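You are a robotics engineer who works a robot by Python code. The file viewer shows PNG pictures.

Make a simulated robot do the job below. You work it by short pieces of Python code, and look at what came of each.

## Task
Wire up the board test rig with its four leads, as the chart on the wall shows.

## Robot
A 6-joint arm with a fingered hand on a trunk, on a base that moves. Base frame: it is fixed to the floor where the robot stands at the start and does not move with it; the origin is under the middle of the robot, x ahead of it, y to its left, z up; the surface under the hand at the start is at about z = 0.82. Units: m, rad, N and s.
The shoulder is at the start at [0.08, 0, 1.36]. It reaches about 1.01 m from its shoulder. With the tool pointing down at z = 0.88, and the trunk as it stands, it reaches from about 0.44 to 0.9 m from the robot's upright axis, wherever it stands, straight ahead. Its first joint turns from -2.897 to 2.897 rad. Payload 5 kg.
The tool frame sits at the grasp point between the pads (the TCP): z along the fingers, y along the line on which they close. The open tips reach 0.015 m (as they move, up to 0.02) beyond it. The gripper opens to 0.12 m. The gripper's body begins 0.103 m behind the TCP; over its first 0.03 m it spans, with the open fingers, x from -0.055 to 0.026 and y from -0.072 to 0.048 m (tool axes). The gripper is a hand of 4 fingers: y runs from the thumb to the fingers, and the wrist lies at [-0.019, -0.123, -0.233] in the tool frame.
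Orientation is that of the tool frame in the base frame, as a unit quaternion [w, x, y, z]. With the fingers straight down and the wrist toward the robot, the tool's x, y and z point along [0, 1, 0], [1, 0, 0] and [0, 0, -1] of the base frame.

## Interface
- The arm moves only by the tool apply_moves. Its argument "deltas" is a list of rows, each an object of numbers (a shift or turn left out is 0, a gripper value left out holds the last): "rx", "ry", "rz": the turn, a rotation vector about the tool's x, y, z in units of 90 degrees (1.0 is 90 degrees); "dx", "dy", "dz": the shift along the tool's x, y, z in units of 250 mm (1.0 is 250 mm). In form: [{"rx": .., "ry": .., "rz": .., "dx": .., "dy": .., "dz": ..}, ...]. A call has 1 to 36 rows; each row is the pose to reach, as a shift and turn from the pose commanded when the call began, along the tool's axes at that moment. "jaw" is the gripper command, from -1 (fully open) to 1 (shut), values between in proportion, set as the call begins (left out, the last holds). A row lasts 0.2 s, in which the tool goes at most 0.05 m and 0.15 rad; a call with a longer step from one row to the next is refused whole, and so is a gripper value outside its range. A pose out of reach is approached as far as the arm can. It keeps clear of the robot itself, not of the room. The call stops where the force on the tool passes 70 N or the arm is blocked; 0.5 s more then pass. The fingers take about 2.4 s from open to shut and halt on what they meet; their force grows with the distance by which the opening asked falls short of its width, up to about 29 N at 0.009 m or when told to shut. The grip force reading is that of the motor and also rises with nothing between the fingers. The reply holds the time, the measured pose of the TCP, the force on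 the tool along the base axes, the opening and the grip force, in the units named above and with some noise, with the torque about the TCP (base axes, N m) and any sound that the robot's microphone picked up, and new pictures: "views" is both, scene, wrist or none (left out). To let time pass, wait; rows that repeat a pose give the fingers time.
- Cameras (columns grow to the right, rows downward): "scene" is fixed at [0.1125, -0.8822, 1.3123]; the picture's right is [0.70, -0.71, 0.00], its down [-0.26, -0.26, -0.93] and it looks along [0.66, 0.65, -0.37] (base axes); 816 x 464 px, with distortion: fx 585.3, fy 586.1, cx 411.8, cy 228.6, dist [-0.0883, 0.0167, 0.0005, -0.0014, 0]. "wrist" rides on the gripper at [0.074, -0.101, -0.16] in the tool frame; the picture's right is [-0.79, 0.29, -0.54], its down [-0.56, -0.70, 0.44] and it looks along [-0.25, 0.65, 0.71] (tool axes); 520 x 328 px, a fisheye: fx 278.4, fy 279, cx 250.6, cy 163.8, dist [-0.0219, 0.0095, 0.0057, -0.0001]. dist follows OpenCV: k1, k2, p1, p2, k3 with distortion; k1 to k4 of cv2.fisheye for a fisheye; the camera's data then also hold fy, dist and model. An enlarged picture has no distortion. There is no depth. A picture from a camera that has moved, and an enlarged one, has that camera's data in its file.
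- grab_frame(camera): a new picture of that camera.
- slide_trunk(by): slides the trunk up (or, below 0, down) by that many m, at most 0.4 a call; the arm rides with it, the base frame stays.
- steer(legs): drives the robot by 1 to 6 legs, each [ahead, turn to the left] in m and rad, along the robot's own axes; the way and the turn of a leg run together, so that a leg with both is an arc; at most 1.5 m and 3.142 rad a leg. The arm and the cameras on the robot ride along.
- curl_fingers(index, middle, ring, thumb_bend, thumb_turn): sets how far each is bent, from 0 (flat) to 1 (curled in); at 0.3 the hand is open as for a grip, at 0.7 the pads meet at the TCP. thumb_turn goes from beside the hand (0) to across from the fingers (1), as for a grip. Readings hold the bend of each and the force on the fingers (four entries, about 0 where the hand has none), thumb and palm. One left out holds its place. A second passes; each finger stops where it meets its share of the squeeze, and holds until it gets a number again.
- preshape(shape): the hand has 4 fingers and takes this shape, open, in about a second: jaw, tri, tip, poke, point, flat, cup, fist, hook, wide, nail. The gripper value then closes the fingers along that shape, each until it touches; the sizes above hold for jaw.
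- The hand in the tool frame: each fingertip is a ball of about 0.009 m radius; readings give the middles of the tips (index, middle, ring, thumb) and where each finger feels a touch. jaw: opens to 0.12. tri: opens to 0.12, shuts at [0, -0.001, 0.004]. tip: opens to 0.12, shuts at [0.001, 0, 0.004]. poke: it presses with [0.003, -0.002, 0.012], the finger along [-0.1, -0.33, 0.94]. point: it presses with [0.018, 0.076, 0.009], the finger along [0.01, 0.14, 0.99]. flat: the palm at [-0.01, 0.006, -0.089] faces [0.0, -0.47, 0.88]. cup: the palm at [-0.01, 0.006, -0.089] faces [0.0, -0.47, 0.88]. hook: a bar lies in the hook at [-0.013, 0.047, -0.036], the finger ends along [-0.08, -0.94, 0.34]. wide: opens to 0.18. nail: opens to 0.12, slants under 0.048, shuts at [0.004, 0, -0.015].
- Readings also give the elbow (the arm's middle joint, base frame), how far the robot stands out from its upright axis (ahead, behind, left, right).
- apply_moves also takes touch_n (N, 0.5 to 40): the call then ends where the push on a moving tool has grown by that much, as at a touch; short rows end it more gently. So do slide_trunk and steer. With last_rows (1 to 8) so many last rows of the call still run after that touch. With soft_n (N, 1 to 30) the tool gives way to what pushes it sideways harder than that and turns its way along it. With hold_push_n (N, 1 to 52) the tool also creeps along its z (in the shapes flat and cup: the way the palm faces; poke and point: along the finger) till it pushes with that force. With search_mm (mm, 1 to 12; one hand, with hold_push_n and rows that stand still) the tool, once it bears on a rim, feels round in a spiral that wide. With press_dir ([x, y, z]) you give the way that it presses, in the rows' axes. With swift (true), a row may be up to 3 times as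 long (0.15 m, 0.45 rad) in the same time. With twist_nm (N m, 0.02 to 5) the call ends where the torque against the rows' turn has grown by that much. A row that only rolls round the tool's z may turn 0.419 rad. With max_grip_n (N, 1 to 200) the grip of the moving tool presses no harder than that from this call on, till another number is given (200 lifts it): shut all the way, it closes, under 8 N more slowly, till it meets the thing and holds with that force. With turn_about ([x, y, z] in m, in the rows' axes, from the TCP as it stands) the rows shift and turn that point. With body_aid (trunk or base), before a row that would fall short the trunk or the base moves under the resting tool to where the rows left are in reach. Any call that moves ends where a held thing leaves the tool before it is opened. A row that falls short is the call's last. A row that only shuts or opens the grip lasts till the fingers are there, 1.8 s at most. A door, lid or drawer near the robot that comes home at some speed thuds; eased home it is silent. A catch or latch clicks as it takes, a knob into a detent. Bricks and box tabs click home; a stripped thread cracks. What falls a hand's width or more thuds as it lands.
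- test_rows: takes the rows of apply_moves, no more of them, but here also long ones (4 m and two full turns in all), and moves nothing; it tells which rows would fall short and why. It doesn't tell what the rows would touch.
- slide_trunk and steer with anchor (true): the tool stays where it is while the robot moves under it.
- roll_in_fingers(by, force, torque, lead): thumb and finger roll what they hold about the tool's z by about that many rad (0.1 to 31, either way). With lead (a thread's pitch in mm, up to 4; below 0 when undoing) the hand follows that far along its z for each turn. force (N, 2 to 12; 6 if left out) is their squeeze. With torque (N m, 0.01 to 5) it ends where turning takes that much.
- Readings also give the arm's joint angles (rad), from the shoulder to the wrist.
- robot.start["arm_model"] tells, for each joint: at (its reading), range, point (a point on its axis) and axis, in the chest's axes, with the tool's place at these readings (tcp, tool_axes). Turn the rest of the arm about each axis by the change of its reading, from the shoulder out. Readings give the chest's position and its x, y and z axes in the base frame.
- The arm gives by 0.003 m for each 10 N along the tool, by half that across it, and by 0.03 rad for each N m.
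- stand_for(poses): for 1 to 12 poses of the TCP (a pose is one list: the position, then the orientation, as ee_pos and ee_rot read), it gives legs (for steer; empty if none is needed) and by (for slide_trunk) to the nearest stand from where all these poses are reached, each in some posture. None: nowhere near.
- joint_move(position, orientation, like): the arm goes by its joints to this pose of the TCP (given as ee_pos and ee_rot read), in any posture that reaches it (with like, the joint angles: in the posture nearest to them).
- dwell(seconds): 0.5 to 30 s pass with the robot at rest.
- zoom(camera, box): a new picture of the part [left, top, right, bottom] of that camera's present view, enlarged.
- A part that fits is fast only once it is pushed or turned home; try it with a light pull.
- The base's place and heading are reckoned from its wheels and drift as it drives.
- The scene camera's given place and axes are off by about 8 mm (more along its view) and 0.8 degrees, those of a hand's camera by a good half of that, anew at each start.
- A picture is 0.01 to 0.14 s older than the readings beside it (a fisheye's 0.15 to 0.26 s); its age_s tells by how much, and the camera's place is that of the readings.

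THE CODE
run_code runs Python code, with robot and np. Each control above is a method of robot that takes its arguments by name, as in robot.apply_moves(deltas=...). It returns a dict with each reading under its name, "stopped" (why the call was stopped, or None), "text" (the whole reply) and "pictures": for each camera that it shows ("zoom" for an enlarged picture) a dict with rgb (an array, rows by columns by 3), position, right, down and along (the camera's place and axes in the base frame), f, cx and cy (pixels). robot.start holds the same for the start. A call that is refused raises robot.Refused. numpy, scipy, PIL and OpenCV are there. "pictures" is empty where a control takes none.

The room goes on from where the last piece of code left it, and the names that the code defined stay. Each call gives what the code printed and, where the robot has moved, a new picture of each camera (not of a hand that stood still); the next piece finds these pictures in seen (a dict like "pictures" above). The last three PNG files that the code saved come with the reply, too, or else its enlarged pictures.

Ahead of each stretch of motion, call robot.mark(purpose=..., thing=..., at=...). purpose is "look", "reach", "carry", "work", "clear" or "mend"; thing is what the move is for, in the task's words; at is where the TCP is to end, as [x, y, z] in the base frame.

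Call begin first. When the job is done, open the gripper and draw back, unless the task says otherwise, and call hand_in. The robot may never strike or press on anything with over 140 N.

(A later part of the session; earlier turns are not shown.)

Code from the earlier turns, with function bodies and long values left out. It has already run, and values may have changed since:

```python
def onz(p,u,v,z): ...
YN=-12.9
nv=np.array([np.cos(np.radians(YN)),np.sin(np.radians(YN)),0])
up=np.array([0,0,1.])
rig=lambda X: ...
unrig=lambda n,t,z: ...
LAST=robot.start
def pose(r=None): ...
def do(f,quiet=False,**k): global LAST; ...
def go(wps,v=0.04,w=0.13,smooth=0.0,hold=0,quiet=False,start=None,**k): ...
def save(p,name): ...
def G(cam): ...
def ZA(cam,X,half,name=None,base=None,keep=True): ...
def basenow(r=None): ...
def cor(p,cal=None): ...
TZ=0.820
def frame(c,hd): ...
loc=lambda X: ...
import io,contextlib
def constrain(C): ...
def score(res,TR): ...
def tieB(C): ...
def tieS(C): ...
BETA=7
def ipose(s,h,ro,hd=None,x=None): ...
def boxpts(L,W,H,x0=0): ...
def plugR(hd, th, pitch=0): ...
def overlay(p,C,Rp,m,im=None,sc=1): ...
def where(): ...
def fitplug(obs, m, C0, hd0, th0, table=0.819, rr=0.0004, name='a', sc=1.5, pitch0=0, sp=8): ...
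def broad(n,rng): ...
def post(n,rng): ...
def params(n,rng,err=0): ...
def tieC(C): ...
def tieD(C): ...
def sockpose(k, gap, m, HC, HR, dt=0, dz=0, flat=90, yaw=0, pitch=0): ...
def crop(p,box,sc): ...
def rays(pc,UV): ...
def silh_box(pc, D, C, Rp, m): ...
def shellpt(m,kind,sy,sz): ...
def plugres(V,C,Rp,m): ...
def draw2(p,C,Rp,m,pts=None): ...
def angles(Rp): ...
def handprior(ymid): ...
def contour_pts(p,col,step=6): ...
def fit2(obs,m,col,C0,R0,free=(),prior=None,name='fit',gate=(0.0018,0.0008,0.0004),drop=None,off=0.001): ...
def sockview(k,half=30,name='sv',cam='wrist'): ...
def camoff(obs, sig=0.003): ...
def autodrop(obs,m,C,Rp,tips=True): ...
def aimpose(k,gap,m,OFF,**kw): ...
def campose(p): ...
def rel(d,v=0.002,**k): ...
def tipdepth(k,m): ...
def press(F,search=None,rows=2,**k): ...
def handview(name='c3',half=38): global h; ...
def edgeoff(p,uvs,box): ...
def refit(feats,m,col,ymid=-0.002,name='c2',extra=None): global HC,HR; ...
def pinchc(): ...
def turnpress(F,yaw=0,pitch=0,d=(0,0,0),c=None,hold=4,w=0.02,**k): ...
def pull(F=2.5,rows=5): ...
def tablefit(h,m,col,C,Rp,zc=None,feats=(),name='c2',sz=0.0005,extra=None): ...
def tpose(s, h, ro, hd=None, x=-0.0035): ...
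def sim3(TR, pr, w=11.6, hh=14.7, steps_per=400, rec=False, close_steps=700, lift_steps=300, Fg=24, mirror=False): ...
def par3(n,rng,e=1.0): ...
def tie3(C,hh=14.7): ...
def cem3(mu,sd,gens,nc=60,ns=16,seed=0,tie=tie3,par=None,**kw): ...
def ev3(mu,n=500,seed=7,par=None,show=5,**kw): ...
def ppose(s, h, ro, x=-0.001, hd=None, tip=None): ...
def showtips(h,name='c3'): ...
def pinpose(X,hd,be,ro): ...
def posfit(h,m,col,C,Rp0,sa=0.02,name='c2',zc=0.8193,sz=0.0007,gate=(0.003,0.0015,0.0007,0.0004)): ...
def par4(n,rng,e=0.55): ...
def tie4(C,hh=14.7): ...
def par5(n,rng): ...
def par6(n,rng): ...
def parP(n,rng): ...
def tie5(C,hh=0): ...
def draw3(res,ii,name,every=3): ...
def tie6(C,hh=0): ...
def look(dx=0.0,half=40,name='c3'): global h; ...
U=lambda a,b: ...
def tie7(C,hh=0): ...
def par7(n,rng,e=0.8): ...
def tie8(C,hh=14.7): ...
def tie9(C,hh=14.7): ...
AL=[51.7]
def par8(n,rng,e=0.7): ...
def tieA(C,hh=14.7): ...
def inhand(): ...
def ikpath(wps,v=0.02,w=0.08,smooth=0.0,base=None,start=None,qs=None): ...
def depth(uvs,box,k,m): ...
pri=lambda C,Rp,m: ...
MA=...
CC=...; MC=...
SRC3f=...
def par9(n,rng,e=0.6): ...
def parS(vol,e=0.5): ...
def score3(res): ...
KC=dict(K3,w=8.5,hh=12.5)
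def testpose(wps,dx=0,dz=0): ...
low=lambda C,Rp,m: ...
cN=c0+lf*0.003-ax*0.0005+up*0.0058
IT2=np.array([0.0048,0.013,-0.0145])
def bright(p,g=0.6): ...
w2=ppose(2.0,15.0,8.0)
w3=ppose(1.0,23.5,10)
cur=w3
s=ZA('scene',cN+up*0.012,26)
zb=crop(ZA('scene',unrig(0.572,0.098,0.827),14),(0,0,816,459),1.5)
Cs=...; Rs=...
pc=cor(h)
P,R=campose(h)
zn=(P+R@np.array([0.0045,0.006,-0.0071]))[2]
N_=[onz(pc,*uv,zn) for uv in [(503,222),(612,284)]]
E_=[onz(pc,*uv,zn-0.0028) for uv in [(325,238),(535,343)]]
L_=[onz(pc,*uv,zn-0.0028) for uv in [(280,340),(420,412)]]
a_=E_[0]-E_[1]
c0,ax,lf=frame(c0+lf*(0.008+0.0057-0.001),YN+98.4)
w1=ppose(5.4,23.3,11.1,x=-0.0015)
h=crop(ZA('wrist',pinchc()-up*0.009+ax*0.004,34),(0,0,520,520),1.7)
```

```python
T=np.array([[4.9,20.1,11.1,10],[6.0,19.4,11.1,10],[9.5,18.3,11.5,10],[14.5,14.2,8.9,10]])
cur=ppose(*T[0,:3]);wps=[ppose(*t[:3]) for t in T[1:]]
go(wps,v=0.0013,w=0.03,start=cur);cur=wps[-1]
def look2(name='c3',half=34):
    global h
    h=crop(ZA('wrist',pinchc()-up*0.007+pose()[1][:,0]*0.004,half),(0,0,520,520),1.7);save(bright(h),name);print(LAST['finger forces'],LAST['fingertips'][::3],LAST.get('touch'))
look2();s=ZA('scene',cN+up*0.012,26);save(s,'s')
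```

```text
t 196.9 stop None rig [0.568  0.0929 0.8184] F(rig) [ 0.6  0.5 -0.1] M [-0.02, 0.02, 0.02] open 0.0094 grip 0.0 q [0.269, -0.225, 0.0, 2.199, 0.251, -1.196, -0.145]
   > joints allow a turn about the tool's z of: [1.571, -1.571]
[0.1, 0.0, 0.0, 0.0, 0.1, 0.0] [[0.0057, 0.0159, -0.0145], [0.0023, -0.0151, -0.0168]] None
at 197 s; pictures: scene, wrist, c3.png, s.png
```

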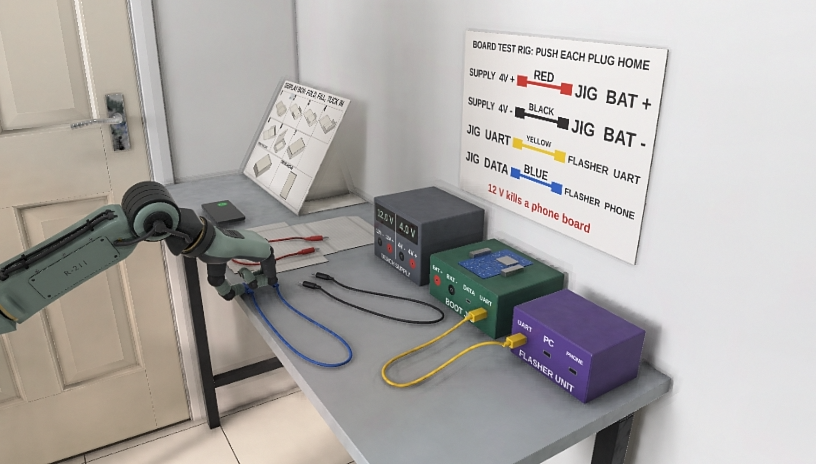

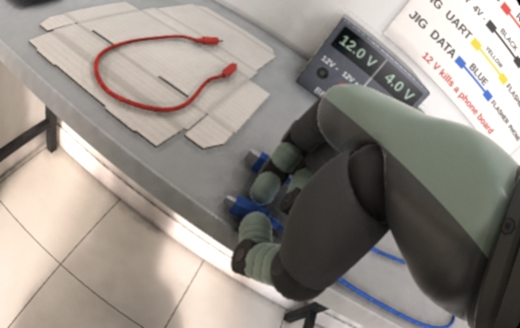

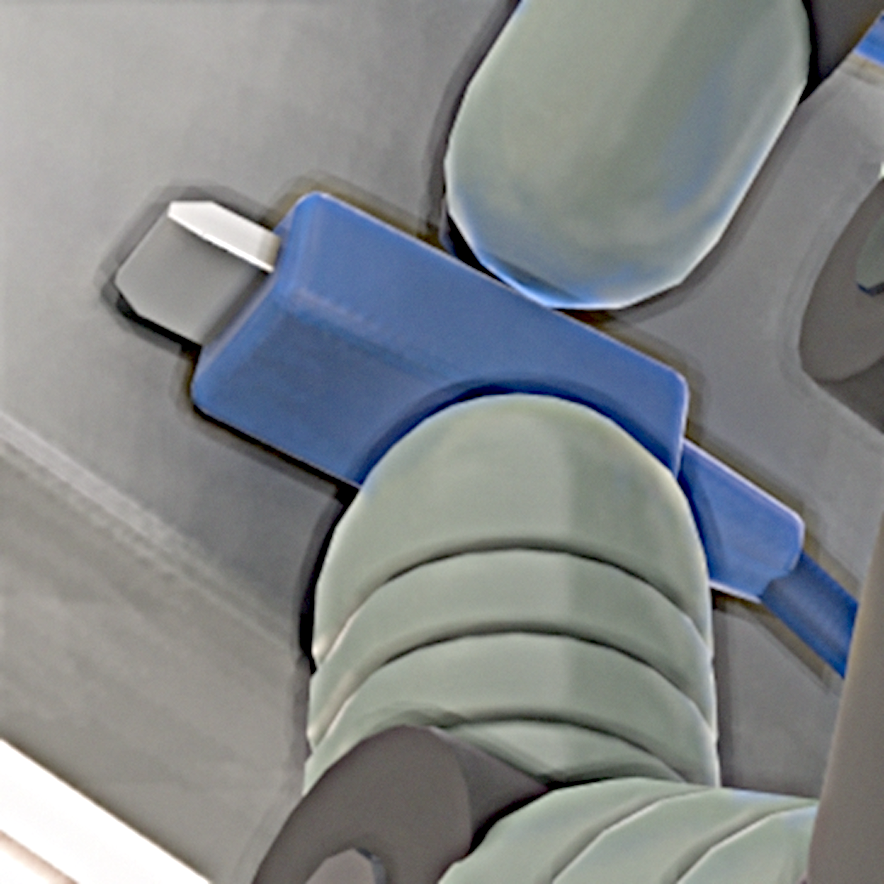

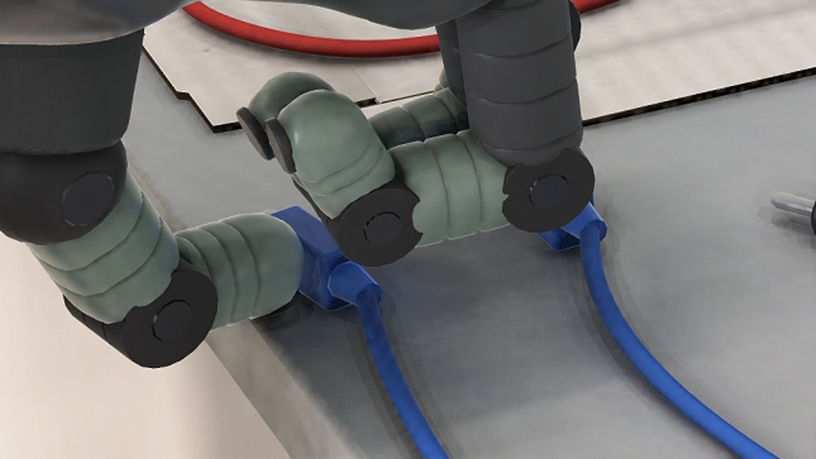

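```python
SRC3g=SRC3f.replace("gripfrom=99,","gripfrom=99,edge=-99,").replace("tab=(np.maximum(rad-py,0).sum(0)+np.maximum(RB-(py+LEN*uy),0).sum(0))*30",
 "le=np.minimum(LEN,np.where(ux<0,np.maximum((edge-px)/np.minimum(ux,-1e-3),0),LEN));tab=(np.maximum(rad-py,0).sum(0)+np.maximum(rad+(RB-rad)*le/LEN-(py+le*uy),0).sum(0))*30")
exec(SRC3g)
def parC(n,rng,e=0.5):
    p=parS(0.55,e)(n,rng);p['tau']=p['tau']*rng.uniform(1,1.5,n);p['dz']=p['dz']+rng.uniform(-0.2,0.6,n);p['ai']=p['ai']+rng.uniform(-0.2,0.4,n);return p
N=4000;pr=parC(N,np.random.default_rng(5));TF=np.array([[4.9,22,11.1,10],[4.9,20.1,11.1,10],[6.0,19.4,11.1,10],[9.5,18.3,11.5,10],[14.5,14.2,8.9,10],[14.5,14.2,8.9,10]])
res=sim3(np.repeat(TF[None],N,0),pr,steps_per=240,close_steps=0,lift_steps=0,w=8.5,hh=12.5,edge=-19)
sel=res['th']<15;print(sel.mean(),{k:(round(float(np.median(v[sel])),2),round(float(np.median(v[~sel])),2)) for k,v in pr.items()})
POSTC={k:v[sel] for k,v in pr.items()}
def parCP(n,rng):
    i=rng.integers(0,len(POSTC['mp']),n);p={k:v[i].copy() for k,v in POSTC.items()};p['es']=rng.normal(0,0.5,n);p['eh']=rng.normal(0,0.35,n);return p
def tieB2(C,hh=12.5):
    C[:,:,3]=C[:,:1,3].clip(4,20);C[:,0,0]=C[:,1,0];C[:,0,2]=C[:,1,2];C[:,0,1]=hh+10.5;C[:,:,2]=C[:,:,2].clip(-5,32);return C
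AL[0]=55.8;KC2=dict(KC,edge=-19)
T=np.array([[4.5,23,21,10],[4.5,20.3,21,10],[8.5,19.3,21,10],[13,17,19,10]],float)
with contextlib.redirect_stdout(io.StringIO()): muC2,sdC2=cem3(T,np.tile([1.2,0.7,2.5,1.2],(4,1)),14,nc=66,ns=24,seed=2,tie=tieB2,par=parCP,**KC2)
print(muC2.round(1),sdC2.round(1));res,ok,pr=ev3(muC2,n=400,par=parCP,show=0,**KC2);draw3(res,list(np.where(ok)[0][:4])+list(np.where(~ok)[0][:2]),'a',1)
res,ok,pr=ev3(muC2,n=400,par=parC,show=0,**KC2)
```

```text
0.05275 {'mp': (1.11, 1.09), 'mn': (0.11, 0.2), 'mt': (0.28, 0.31), 'tau': (18.69, 17.32), 'tau0': (0.74, 0.25), 'kx': (0.0, 0.0), 'g': (0.39, 0.36), 'kz': (9.9, 9.64), 'ri': (8.16, 8.26), 'rt': (9.5, 9.45), 'ai': (6.91, 6.97), 'bi': (6.87, 6.86), 'at': (7.22, 7.3), 'bt': (9.21, 9.31), 'si': (85.32, 85.76), 'st': (83.1, 83.33), 'dz': (1.89, 1.5), 'sh': (0.38, 0.39), 'es': (0.35, -0.01), 'eh': (0.18, -0.01), 'dm': (1.0, 1.17)}
[[ 4.5 23.  22.1 10. ]
 [ 4.5 20.2 22.1 10. ]
 [ 7.6 19.  21.4 10. ]
 [12.6 15.6 16.7 10. ]] [[0.7 0.  1.1 0.1]
 [0.7 0.4 1.1 0.1]
 [0.6 0.3 0.8 0.1]
 [0.3 0.2 0.4 0.1]]
ok 0.8875 held 0.8875 [  0   0   0   0   5 149  46 114  41   0] peak [21.6204 27.3004] tab [ 7.2981 16.118 ]
{'mp': 0.14, 'mn': 0.1, 'mt': 0.04, 'tau': 0.1, 'tau0': -0.06, 'kx': 0.18, 'g': 0.06, 'kz': 0.3, 'ri': 0.09, 'rt': 0.08, 'ai': -0.46, 'bi': 0.18, 'at': -0.45, 'bt': 0.22, 'si': 0.09, 'st': 0.15, 'dz': -0.04, 'sh': 0.16, 'es': 0.01, 'eh': -0.07, 'dm': -0.25}
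ok 0.8875 held 0.8975 [  0   0   0   0   2  61  60 179  57   0] peak [21.3819 27.8307] tab [ 7.9564 17.176 ]
{'mp': 0.1, 'mn': 0.22, 'mt': -0.07, 'tau': 0.0, 'tau0': 0.01, 'kx': -0.01, 'g': 0.01, 'kz': 0.18, 'ri': -0.05, 'rt': 0.04, 'ai': -0.33, 'bi': 0.02, 'at': -0.2, 'bt': 0.08, 'si': 0.05, 'st': -0.08, 'dz': 0.1, 'sh': 0.06, 'es': 0.13, 'eh': -0.06, 'dm': -0.28}
at 197 s; pictures: a.png
```

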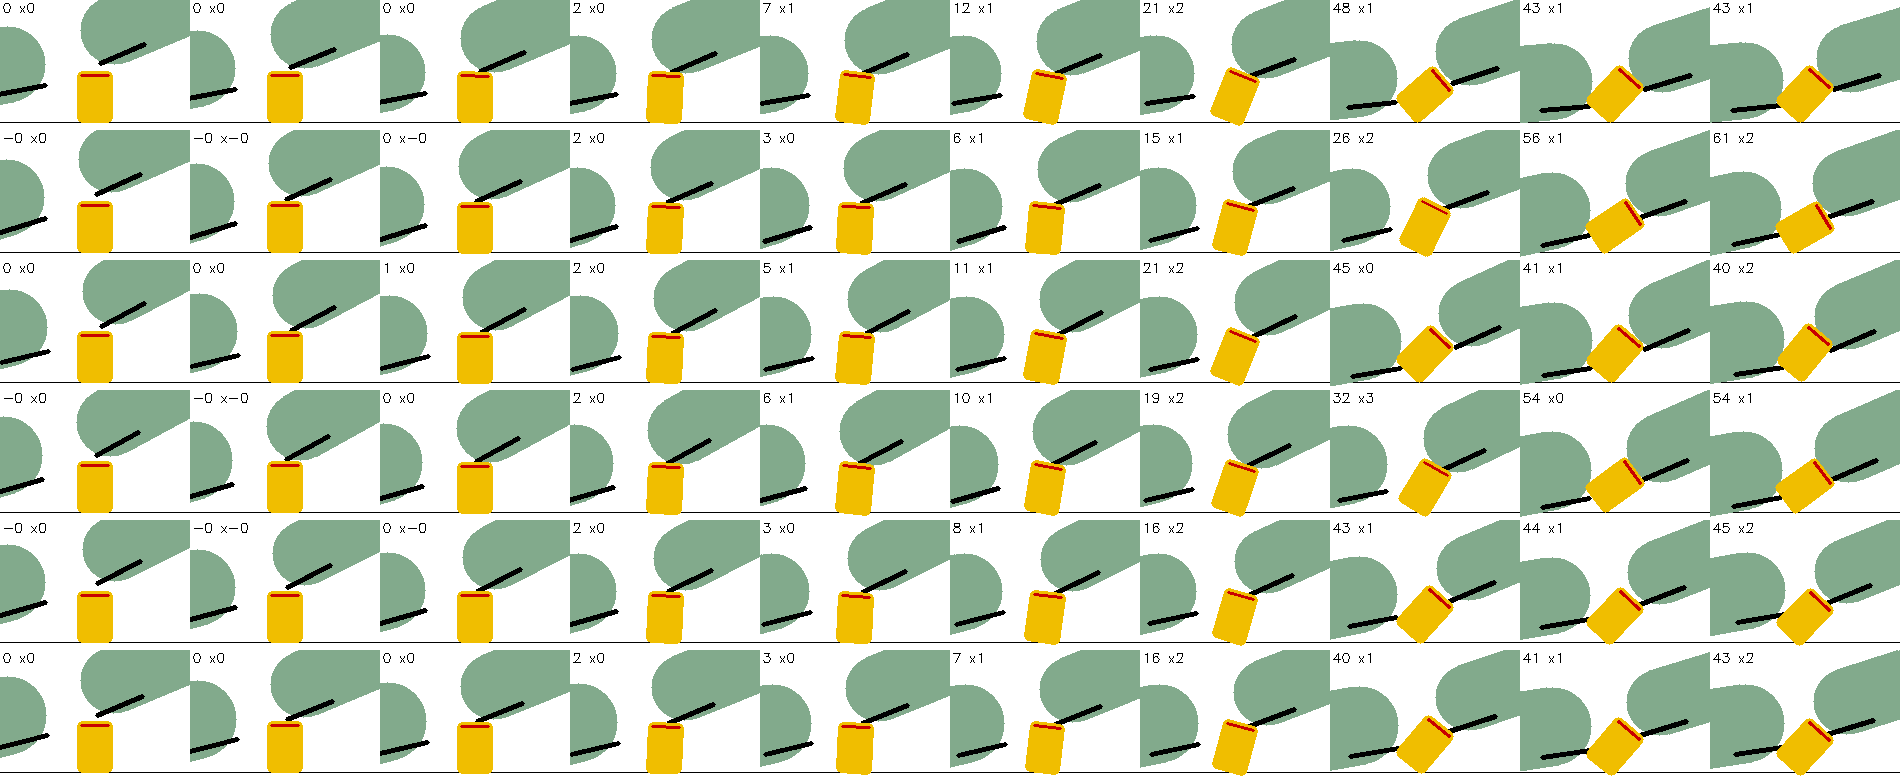

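```python
import inspect
s=G('scene');save(s,'c1');w=G('wrist');save(w,'c2');look()
print(pose(),LAST['joint angles'],cur,BETA)
```

```text
tip x,s,h [ -1.2 -22.4  15.5]
tip x,s,h [-4.7  8.5 12.3]
[0.1, 0.0, 0.0, 0.0, 0.1, 0.0] [[0.0057, 0.0159, -0.0145], [0.0023, -0.0151, -0.0168]] None
(array([ 0.5744, -0.0363,  0.8184]), array([[ 0.0614,  0.9832,  0.1718],
       [ 0.9898, -0.0821,  0.1163],
       [ 0.1284,  0.1629, -0.9783]])) [0.269, -0.225, 0.0, 2.199, 0.251, -1.196, -0.145] (array([ 0.571 , -0.0346,  0.8174]), array([[ 0.0591,  0.9849,  0.1626],
       [ 0.991 , -0.0775,  0.1094],
       [ 0.1204,  0.1547, -0.9806]])) 7
at 197 s; pictures: c1.png, c2.png, c3.png
```

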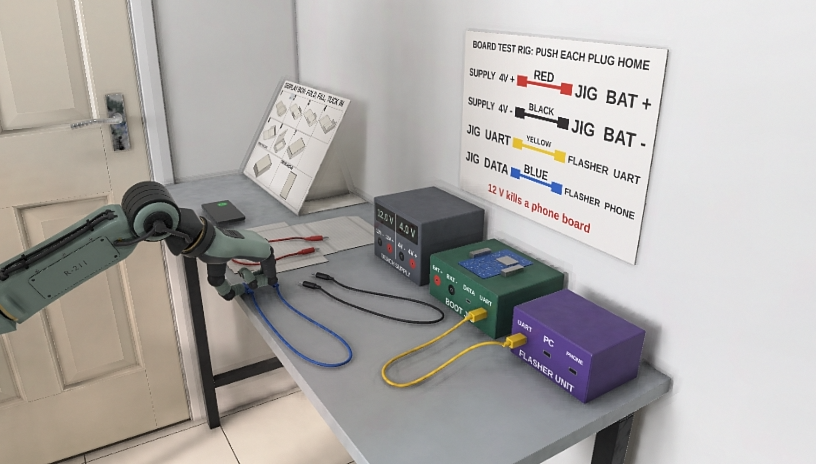

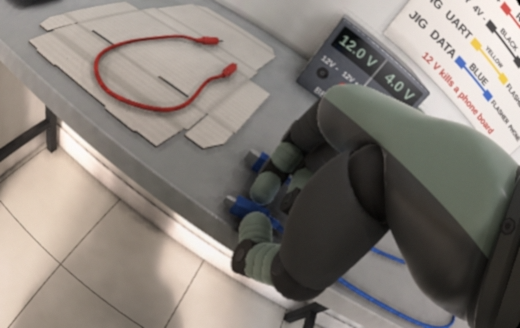

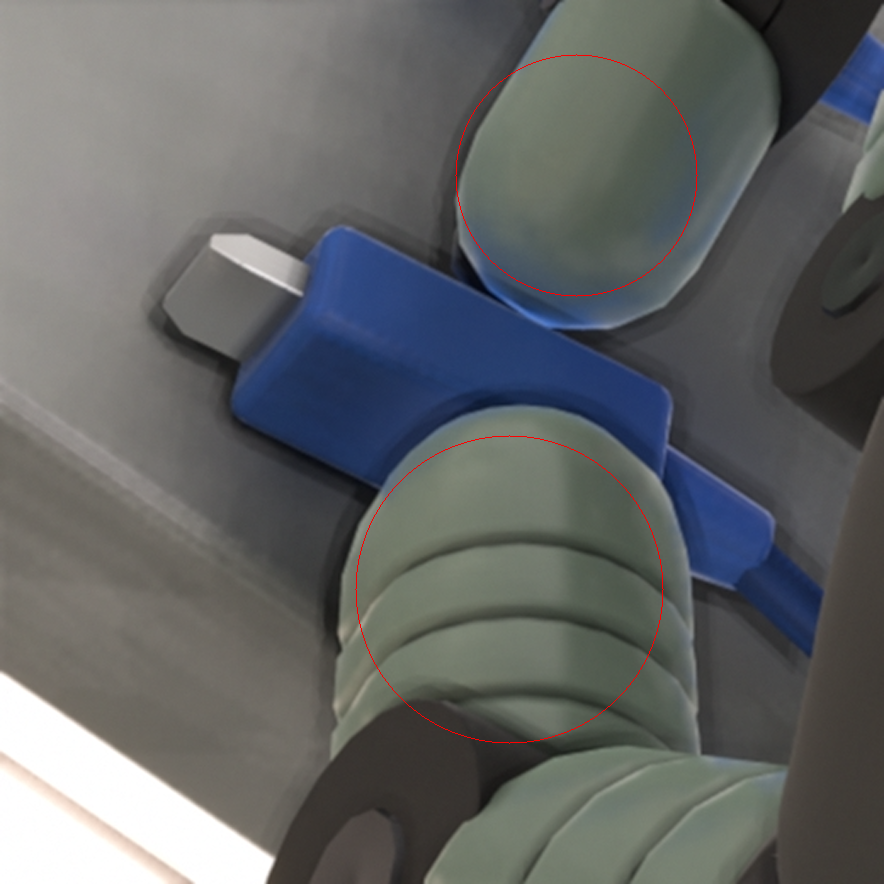

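```python
w1=[ppose(14.0,22.5,11),ppose(10,25.5,17),ppose(4.5,24.5,22)]
ikpath(w1+[ppose(4.5,20.2,22),ppose(7.6,19,21.4),ppose(12.6,15.6,16.7)],start=cur)
robot.mark(purpose='mend',thing='small blue plug',at=[float(x) for x in ppose(4.5,21,22)[0]])
r=go(w1,v=0.006,w=0.06,start=cur,hold=1);cur=w1[-1]
look()
```

```text
rows 6 maxerr 0.0000 qmin [ 0.27 -0.38  0.    2.2   0.25 -1.17 -0.3 ] qmax [ 0.3  -0.24  0.    2.23  0.38 -0.85 -0.15] maxstep 0.12 elbow low z,n [0.928 0.082]
t 198.1 stop None rig [0.567  0.091  0.8267] F(rig) [-0.4  0.2  0.7] M [-0.01, -0.03, 0.02] open 0.0099 grip 0.1 q [0.283, -0.284, 0.0, 2.222, 0.291, -1.065, -0.195]
   > out of reach, approached as far as the arm can: row 5 (row 5: the arm would meet the robot's body; short by 0.002 m and 0.07 rad)
   > joints allow a turn about the tool's z of: [0.0, -1.571]
tip x,s,h [ -3.  -16.7  25.8]
tip x,s,h [-5.7 12.1 20. ]
[0.0, 0.0, 0.1, 0.0, 0.1, 0.0] [[0.0048, 0.0143, -0.0146], [0.0023, -0.0151, -0.0168]] None
at 198 s; pictures: scene, wrist, c3.png
```

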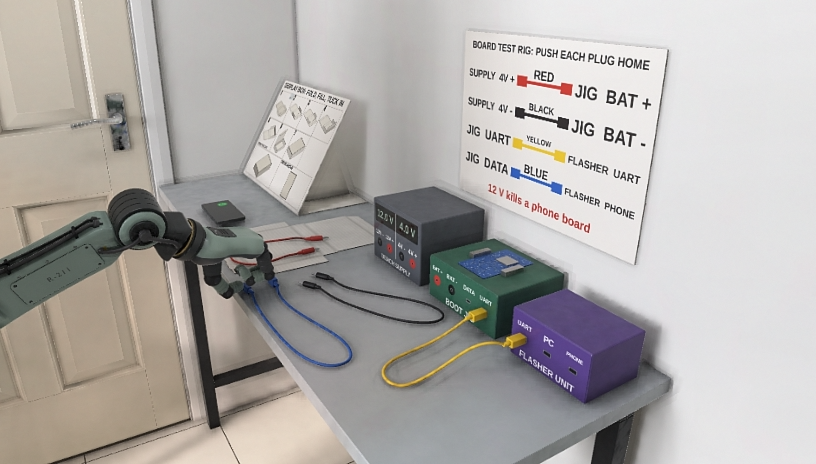

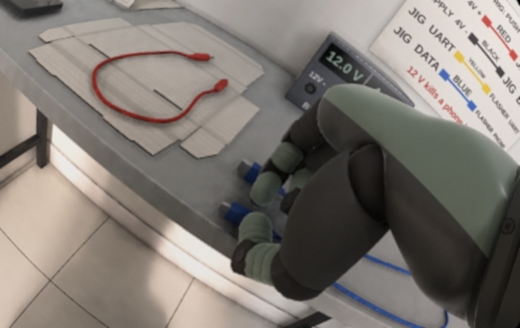

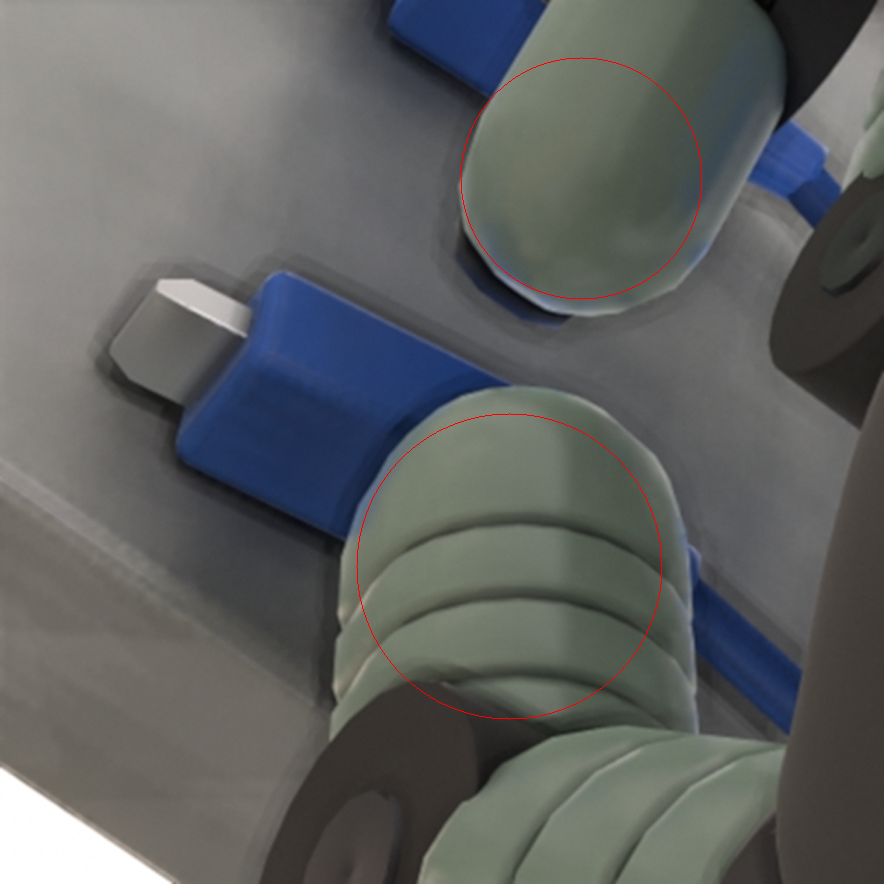

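```python
w1=[ppose(4.5,24.5,22),ppose(4.5,20.2,22),ppose(7.6,19,21.4),ppose(12.6,15.6,16.7)]
for dx,dz in [(0,0),(-0.02,0),(-0.03,0),(-0.04,0),(-0.06,0),(0,0.03),(0,0.06),(0,0.1),(0,-0.04)]:
    print(dx,dz,testpose([ppose(4.5,24.5,24)],dx,dz))
print(basenow(),LAST['trunk travel'] if 'trunk travel' in LAST else LAST.keys())
P,R=pose();print(loc(P+R@IT2)*1000, np.degrees(np.arcsin(R[2,1])))
```

```text
0 0 (1, "would fall short: row 1 (row 1: the arm would meet the robot's body; short by 0.008 m and 0.14 rad; the last pose is in reach with the trunk moved by -0.15 m; with body_a")
-0.02 0 (1, "would fall short: row 1 (row 1: the arm would meet the robot's body; short by 0.013 m and 0.14 rad; the last pose is in reach with the trunk moved by -0.1 m; with body_ai")
-0.03 0 (1, "would fall short: row 1 (row 1: the arm would meet the robot's body; short by 0.023 m and 0.14 rad; the last pose is in reach with the trunk moved by -0.05 m; with body_a")
-0.04 0 (1, "would fall short: row 1 (row 1: the arm would meet the robot's body; short by 0.033 m and 0.14 rad; the last pose is in reach with the trunk moved by -0.05 m; with body_a")
-0.06 0 (1, 'every row is in reach')
0 0.03 (1, "would fall short: row 1 (row 1: the arm would meet the robot's body; short by 0.032 m and 0.14 rad; the last pose is in reach with the trunk moved by -0.15 m; with body_a")
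0 0.06 (1, "would fall short: row 1 (row 1: the arm would meet the robot's body; short by 0.061 m and 0.14 rad; the last pose is in reach with the trunk moved by -0.2 m; with body_ai")
0 0.1 (2, "would fall short: row 1, 2 (row 1: the arm would meet the robot's body; short by 0.05 m and 0.07 rad; the last pose is in reach with the trunk moved by 0.15 m; with body_")
0 -0.04 (1, "would fall short: row 1 (row 1: the arm would meet the robot's body; short by 0.04 m and 0.14 rad; the last pose is in reach with the trunk moved by -0.1 m; with body_aid")
(0.0667, -0.0004, np.float64(0.0024999947916861977), 1.3326) dict_keys(['stopped', 'text', 'clock', 'ee_pos', 'ee_rot', 'contact_force', 'moment', 'opening', 'grip_force', 'shape', 'bend', 'finger forces', 'fingertips', 'joint angles', 'elbow', 'out of reach, approached as far as the arm can', "joints allow a turn about the tool's z of", 'trunk travel left (down, up)', 'robot x, y, heading', 'stands out', 'chest position', 'chest axes', 'pictures'])
[ -4.1413 -14.7893  24.5709] 15.28479298601926
at 198 s; pictures: scene, wrist
```

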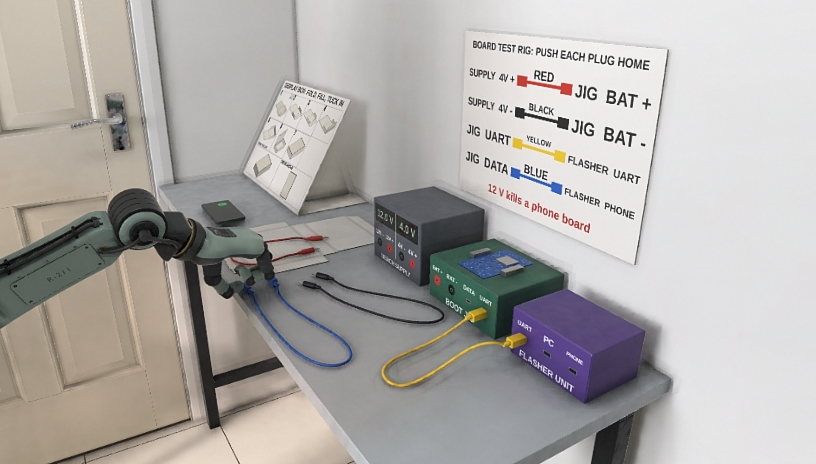

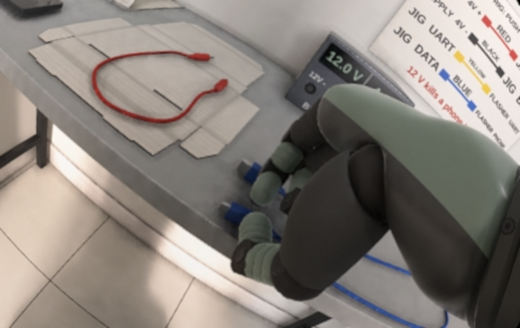

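```python
P,R=pose()
for dx,dz in [(-0.02,0),(-0.03,0),(-0.04,0),(-0.05,0),(-0.06,0),(0,-0.1),(0,-0.15),(0,-0.2)]:
    print(dx,dz,testpose([(P,R),ppose(4.5,24.5,24),ppose(12.6,15.6,16.7)],dx,dz))
print(LAST['elbow'],LAST['stands out'],LAST['trunk travel left (down, up)'])
```

```text
-0.02 0 (2, "would fall short: row 1 (row 1: the arm would meet the robot's body; short by 0.015 m and 0.105 rad; another posture of the arm reaches the last pose; with body_aid the r")
-0.03 0 (2, 'every row is in reach')
-0.04 0 (2, 'every row is in reach')
-0.05 0 (2, 'every row is in reach')
-0.06 0 (2, 'every row is in reach')
0 -0.1 (2, 'every row is in reach')
0 -0.15 (4, 'every row is in reach')
0 -0.2 (5, 'would fall short: row 3, 4, 5 (row 3: joint 3 at its end (1 is at the shoulder); short by 0.017 m and 0.0 rad; the last pose is in reach with the trunk moved by 0.05 m; w')
[0.075, 0.0203, 0.9295] [0.561, 0.296, 0.338, 0.338] [-0.611, 0.229]
at 198 s; pictures: scene, wrist
```

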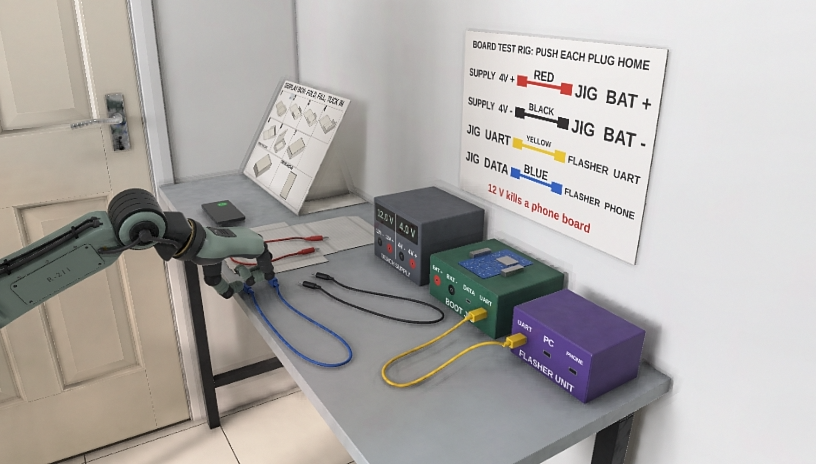

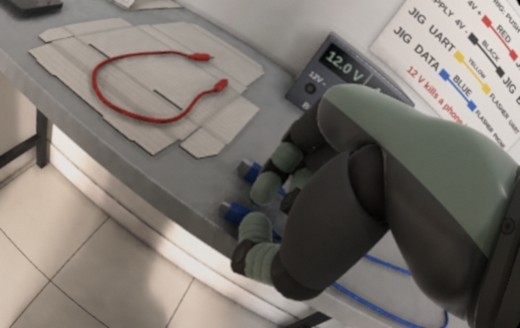

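```python
P,R=pose()
robot.mark(purpose='mend',thing='small blue plug',at=[float(x) for x in ppose(4.5,28,22)[0]])
r=rel(up*0.009,v=0.006)
r=do(robot.steer,legs=[[-0.04,0]],anchor=True)
r=go([ppose(5.5,28,22)],v=0.006,w=0.06,hold=2);cur=ppose(5.5,28,22)
look();print(basenow())
```

```text
t 198.8 stop None rig [0.5668 0.0909 0.8361] F(rig) [0.1 0.4 0.7] M [-0.01, -0.01, 0.0] open 0.0099 grip 0.1 q [0.283, -0.278, 0.0, 2.244, 0.286, -1.093, -0.185]
   > joints allow a turn about the tool's z of: [0.0, -1.571]
t 200.3 stop None rig [0.5672 0.0913 0.8359] F(rig) [ 0.7 -0.7  0.2] M [0.0, 0.01, 0.01] open 0.0099 grip 0.0 q [0.244, -0.178, 0.0, 2.161, 0.251, -1.1, -0.143]
t 201.7 stop None rig [0.5605 0.093  0.8294] F(rig) [0.5 0.  0. ] M [0.01, 0.03, 0.04] open 0.0099 grip 0.1 q [0.257, -0.271, 0.0, 2.149, 0.323, -0.885, -0.225]
   > mean force: [-0.54, 0.08, 0.27]
   > joints allow a turn about the tool's z of: [1.92, -1.92]
tip x,s,h [-1.3 -7.5 28.8]
tip x,s,h [-4.1 20.4 19.5]
[0.1, 0.0, 0.1, 0.0, 0.1, 0.1] [[0.0048, 0.0143, -0.0146], [0.0023, -0.0151, -0.0168]] None
(0.0268, -0.0005, np.float64(0.002199996450676974), 1.332)
at 202 s; pictures: scene, wrist, c3.png
```

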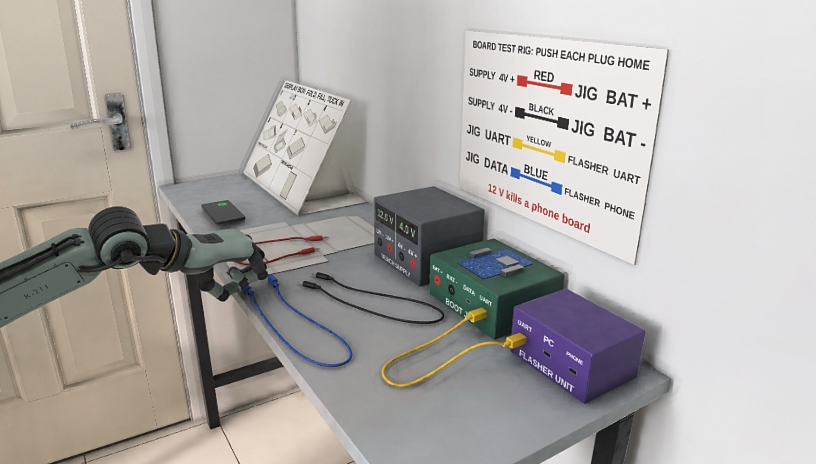

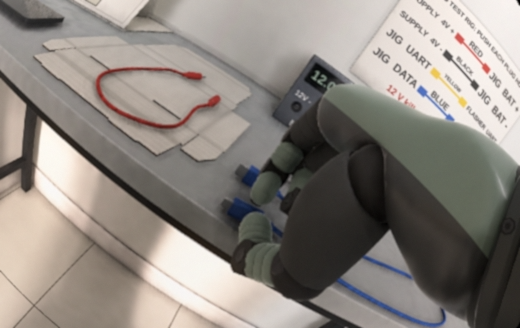

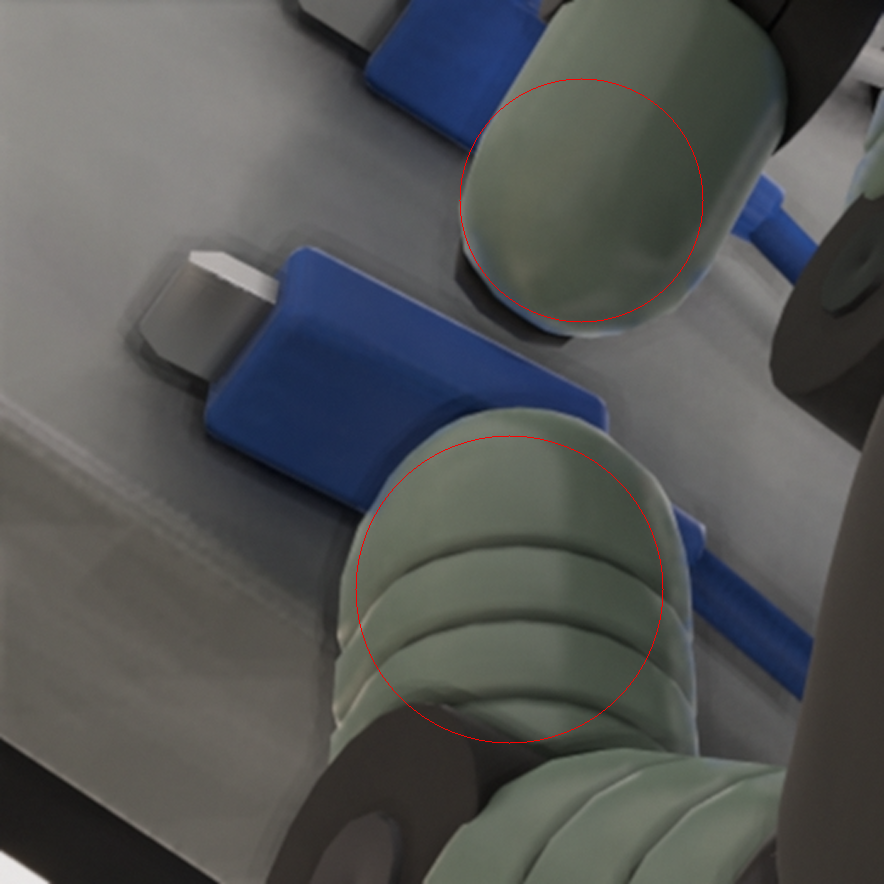

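```python
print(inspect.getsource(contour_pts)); print(MC,MA)
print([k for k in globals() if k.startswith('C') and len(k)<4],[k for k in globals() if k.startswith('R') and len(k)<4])
hd0=np.degrees(np.arctan2(ax[1],ax[0]));print(hd0,rig(c0))
C1,R1=posfit(h,MC,'blue',c0+up*(0.8193+0.00625-TZ),plugR(hd0,0))
```

```text
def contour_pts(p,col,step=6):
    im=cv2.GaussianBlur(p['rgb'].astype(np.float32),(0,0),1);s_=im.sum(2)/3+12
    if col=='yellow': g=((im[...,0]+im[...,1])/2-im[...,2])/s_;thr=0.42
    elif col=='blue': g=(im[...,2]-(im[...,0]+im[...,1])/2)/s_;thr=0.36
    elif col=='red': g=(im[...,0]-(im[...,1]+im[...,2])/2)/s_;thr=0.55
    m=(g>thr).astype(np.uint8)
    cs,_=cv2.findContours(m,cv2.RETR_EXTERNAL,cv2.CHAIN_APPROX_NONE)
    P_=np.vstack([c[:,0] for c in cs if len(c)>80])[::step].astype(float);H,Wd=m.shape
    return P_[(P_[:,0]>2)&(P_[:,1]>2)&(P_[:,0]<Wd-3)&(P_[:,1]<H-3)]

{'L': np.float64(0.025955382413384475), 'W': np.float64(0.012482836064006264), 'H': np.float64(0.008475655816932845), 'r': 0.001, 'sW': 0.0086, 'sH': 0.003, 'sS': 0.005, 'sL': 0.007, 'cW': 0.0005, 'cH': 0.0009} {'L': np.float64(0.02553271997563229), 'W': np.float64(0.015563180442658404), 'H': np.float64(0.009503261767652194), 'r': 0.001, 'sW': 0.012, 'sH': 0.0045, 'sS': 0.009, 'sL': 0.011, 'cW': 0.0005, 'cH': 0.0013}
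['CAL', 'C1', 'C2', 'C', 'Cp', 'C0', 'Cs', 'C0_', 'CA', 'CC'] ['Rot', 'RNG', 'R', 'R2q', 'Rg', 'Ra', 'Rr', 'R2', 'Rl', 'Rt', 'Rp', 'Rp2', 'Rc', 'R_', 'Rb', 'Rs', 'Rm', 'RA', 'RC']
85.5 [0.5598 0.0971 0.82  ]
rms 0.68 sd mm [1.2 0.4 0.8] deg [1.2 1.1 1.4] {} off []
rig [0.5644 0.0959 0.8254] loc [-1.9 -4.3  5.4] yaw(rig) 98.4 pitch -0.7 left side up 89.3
at 202 s; pictures: c2.png
```

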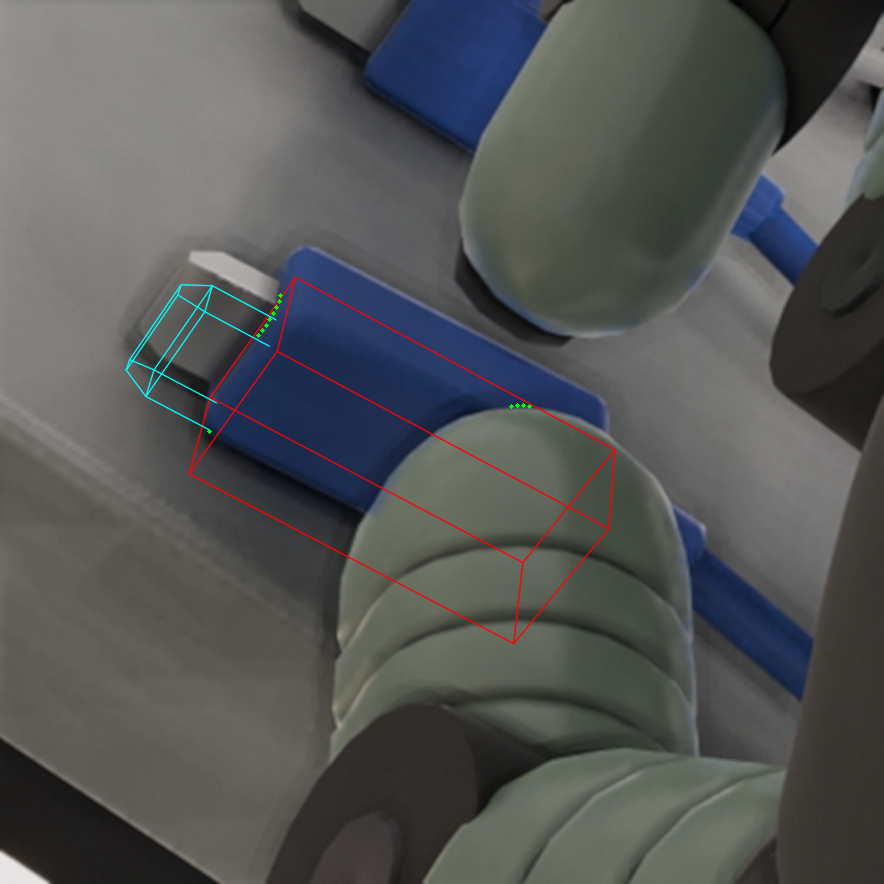

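```python
C1,R1=posfit(h,MC,'blue',C1-lf*0.004+ax*0.001,plugR(hd0,0))
print(rig(CC))
```

```text
rms 0.70 sd mm [0.8 0.3 0.6] deg [1.2 1.1 0.8] {} off []
rig [0.5642 0.097  0.8287] loc [-0.8 -4.3  8.7] yaw(rig) 98.3 pitch -1.9 left side up 88.1
[0.5759 0.0981 0.8258]
at 202 s; pictures: c2.png
```

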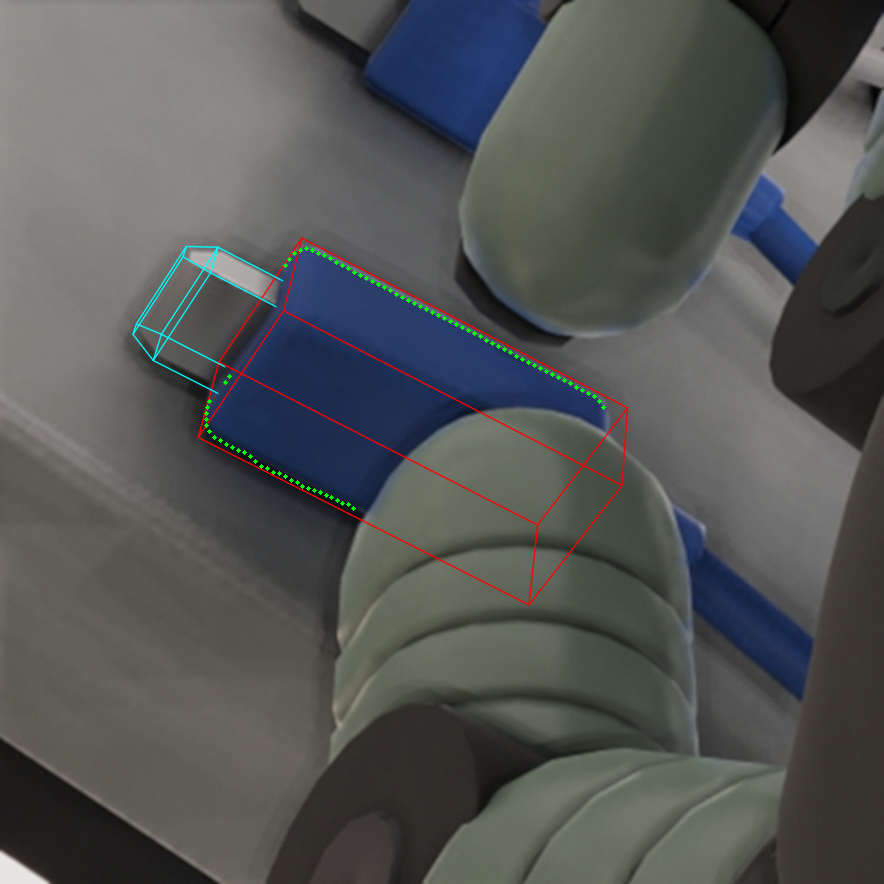

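```python
C2,R2=posfit(h,MC,'blue',C1-lf*0.002-up*0.003,plugR(hd0,0),sz=0.0001)
s_=(loc(C1)[1]+loc(C2)[1])/2;x_=(loc(C1)[0]+loc(C2)[0])/2;print(s_,x_)
```

```text
rms 0.84 sd mm [0.4 0.2 0.3] deg [2.8 1.4 1. ] {} off []
rig [0.5682 0.097  0.8259] loc [-1.4 -8.3  5.9] yaw(rig) 104.1 pitch 1.7 left side up 86.7
-0.006302131980516445 -0.0010691708208456134
at 202 s; pictures: c2.png
```

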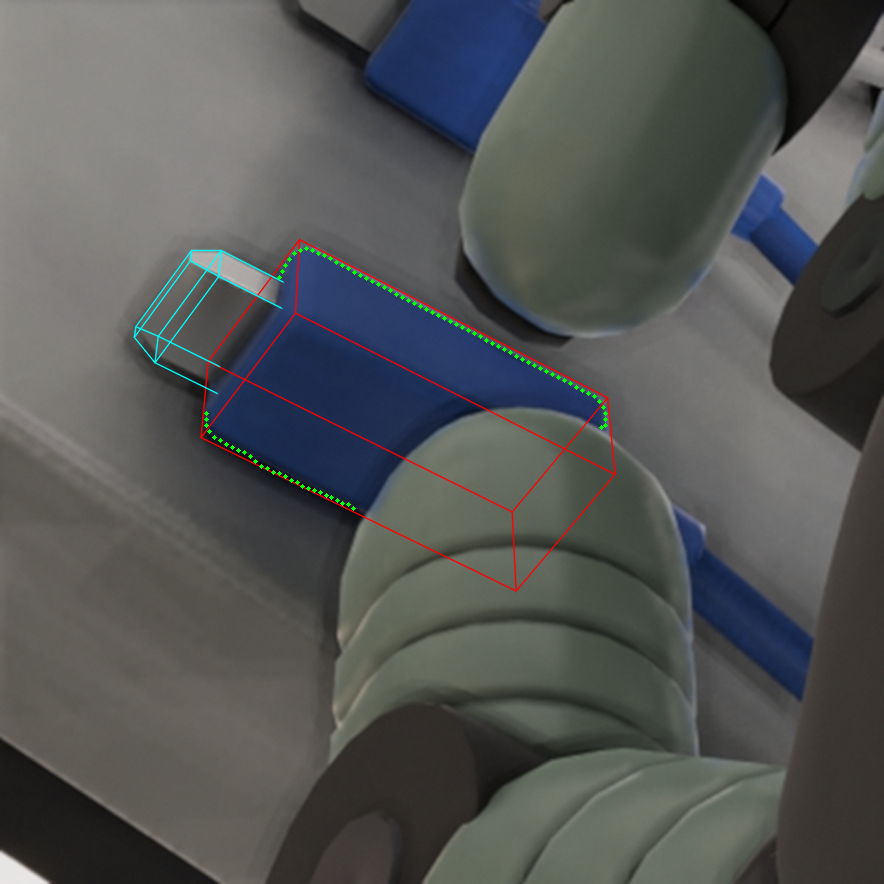

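```python
c0,ax,lf=frame(c0-lf*0.007-ax*0.0012,hd0+2.5);IT2=np.array([0.0048,0.0143,-0.0146]);print(rig(c0))
robot.mark(purpose='reach',thing='small blue plug',at=[float(x) for x in ppose(4.5,21,22)[0]])
r=go([ppose(4.5,25,22)],v=0.003,w=0.06,start=cur);cur=ppose(4.5,25,22)
r=go([ppose(4.5,22.6,22)],v=0.001,start=cur,touch_n=1.0,hold=1);cur=ppose(4.5,22.6,22)
look()
```

```text
[0.5669 0.097  0.82  ]
t 202.9 stop None rig [0.5653 0.0927 0.8258] F(rig) [-0.3  0.3 -0.5] M [0.02, -0.04, -0.01] open 0.0099 grip 0.1 q [0.283, -0.25, 0.0, 2.121, 0.393, -0.899, -0.305]
   > joints allow a turn about the tool's z of: [1.92, -1.745]
t 204.5 stop stopped in row 5: the force on the tool changed by as much as was asked; the commanded pose now lies on the row's line, as far along as the tool got rig [0.5647 0.0942 0.8245] F(rig) [0.3 0.2 0.5] M [0.0, -0.02, 0.02] open 0.0091 grip 0.1 q [0.283, -0.25, 0.0, 2.115, 0.393, -0.895, -0.307]
   > touch: [[-0.001, 0.0074, -0.0077], -, -, -]
   > joints allow a turn about the tool's z of: [1.92, -1.92]
   > stopped in row 5: the force on the tool changed by as much as was asked; the commanded pose now lies on the row's line, as far along as the tool got
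tip x,s,h [-1.1 -5.8 24.4]
tip x,s,h [-3.8 21.  15.6]
[0.8, 0.0, 0.0, 0.1, 0.0, 0.0] [[0.0048, 0.0143, -0.0146], [0.0022, -0.0138, -0.0168]] [[-0.001, 0.0074, -0.0077], None, None, None]
at 205 s; pictures: scene, wrist, c3.png
```

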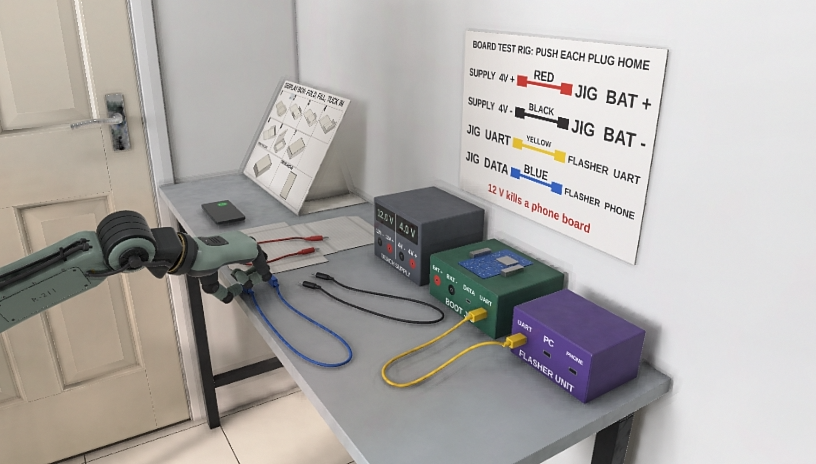

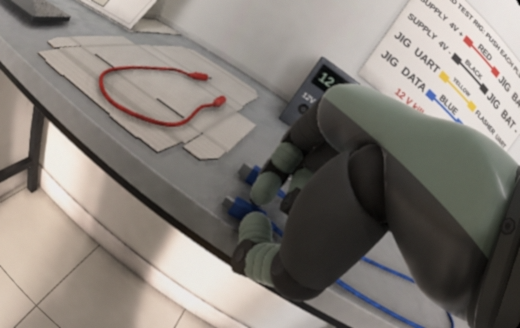

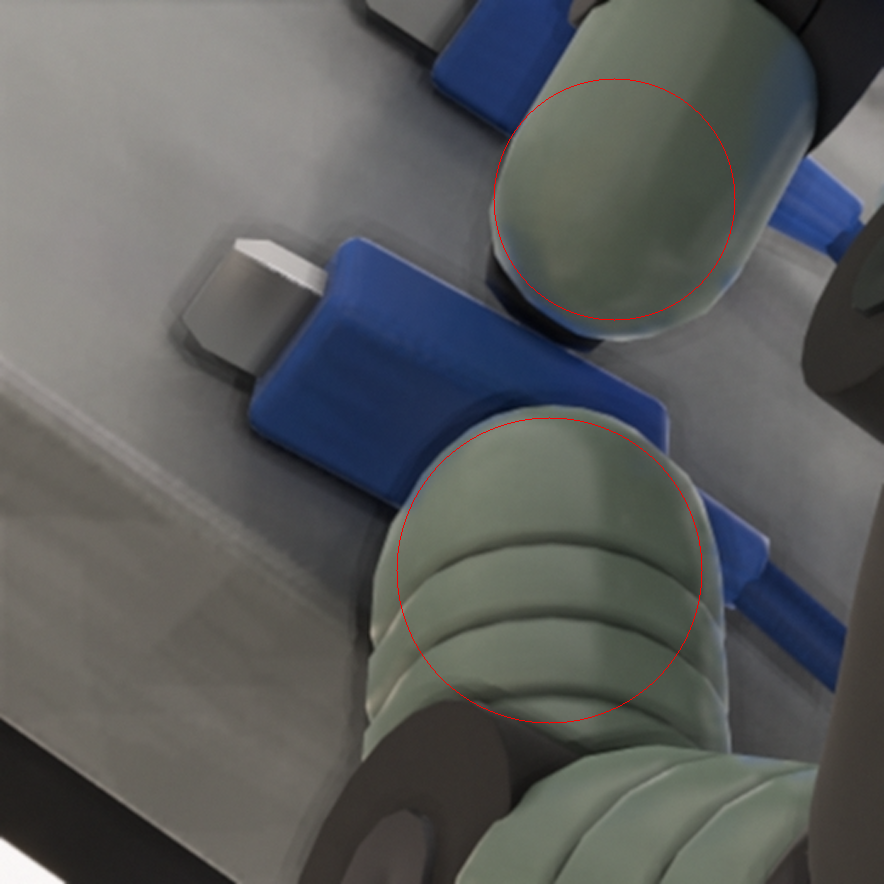

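```python
P,R=campose(h);Xt=P+R@np.array(LAST['touch'][0]);print('touch loc',loc(Xt)*1000,Xt[2])
C3,R3=posfit(h,MC,'blue',C1,R1,zc=Xt[2]-0.0125,sz=0.0003)
print('touch rel. plug',((Xt-C3)@np.c_[R3[:,0],np.cross(up,R3[:,0]),up]*1000).round(1))
```

```text
touch loc [-5.9646 -2.2205 14.8317] 0.8348316907538252
rms 0.66 sd mm [0.7 0.2 0.5] deg [1.2 2.  1.4] {} off []
rig [0.5658 0.097  0.8279] loc [0.2 1.1 7.9] yaw(rig) 101.8 pitch 0.0 left side up 89.3
touch rel. plug [-6.2 -3.2  6.9]
at 205 s; pictures: c2.png
```

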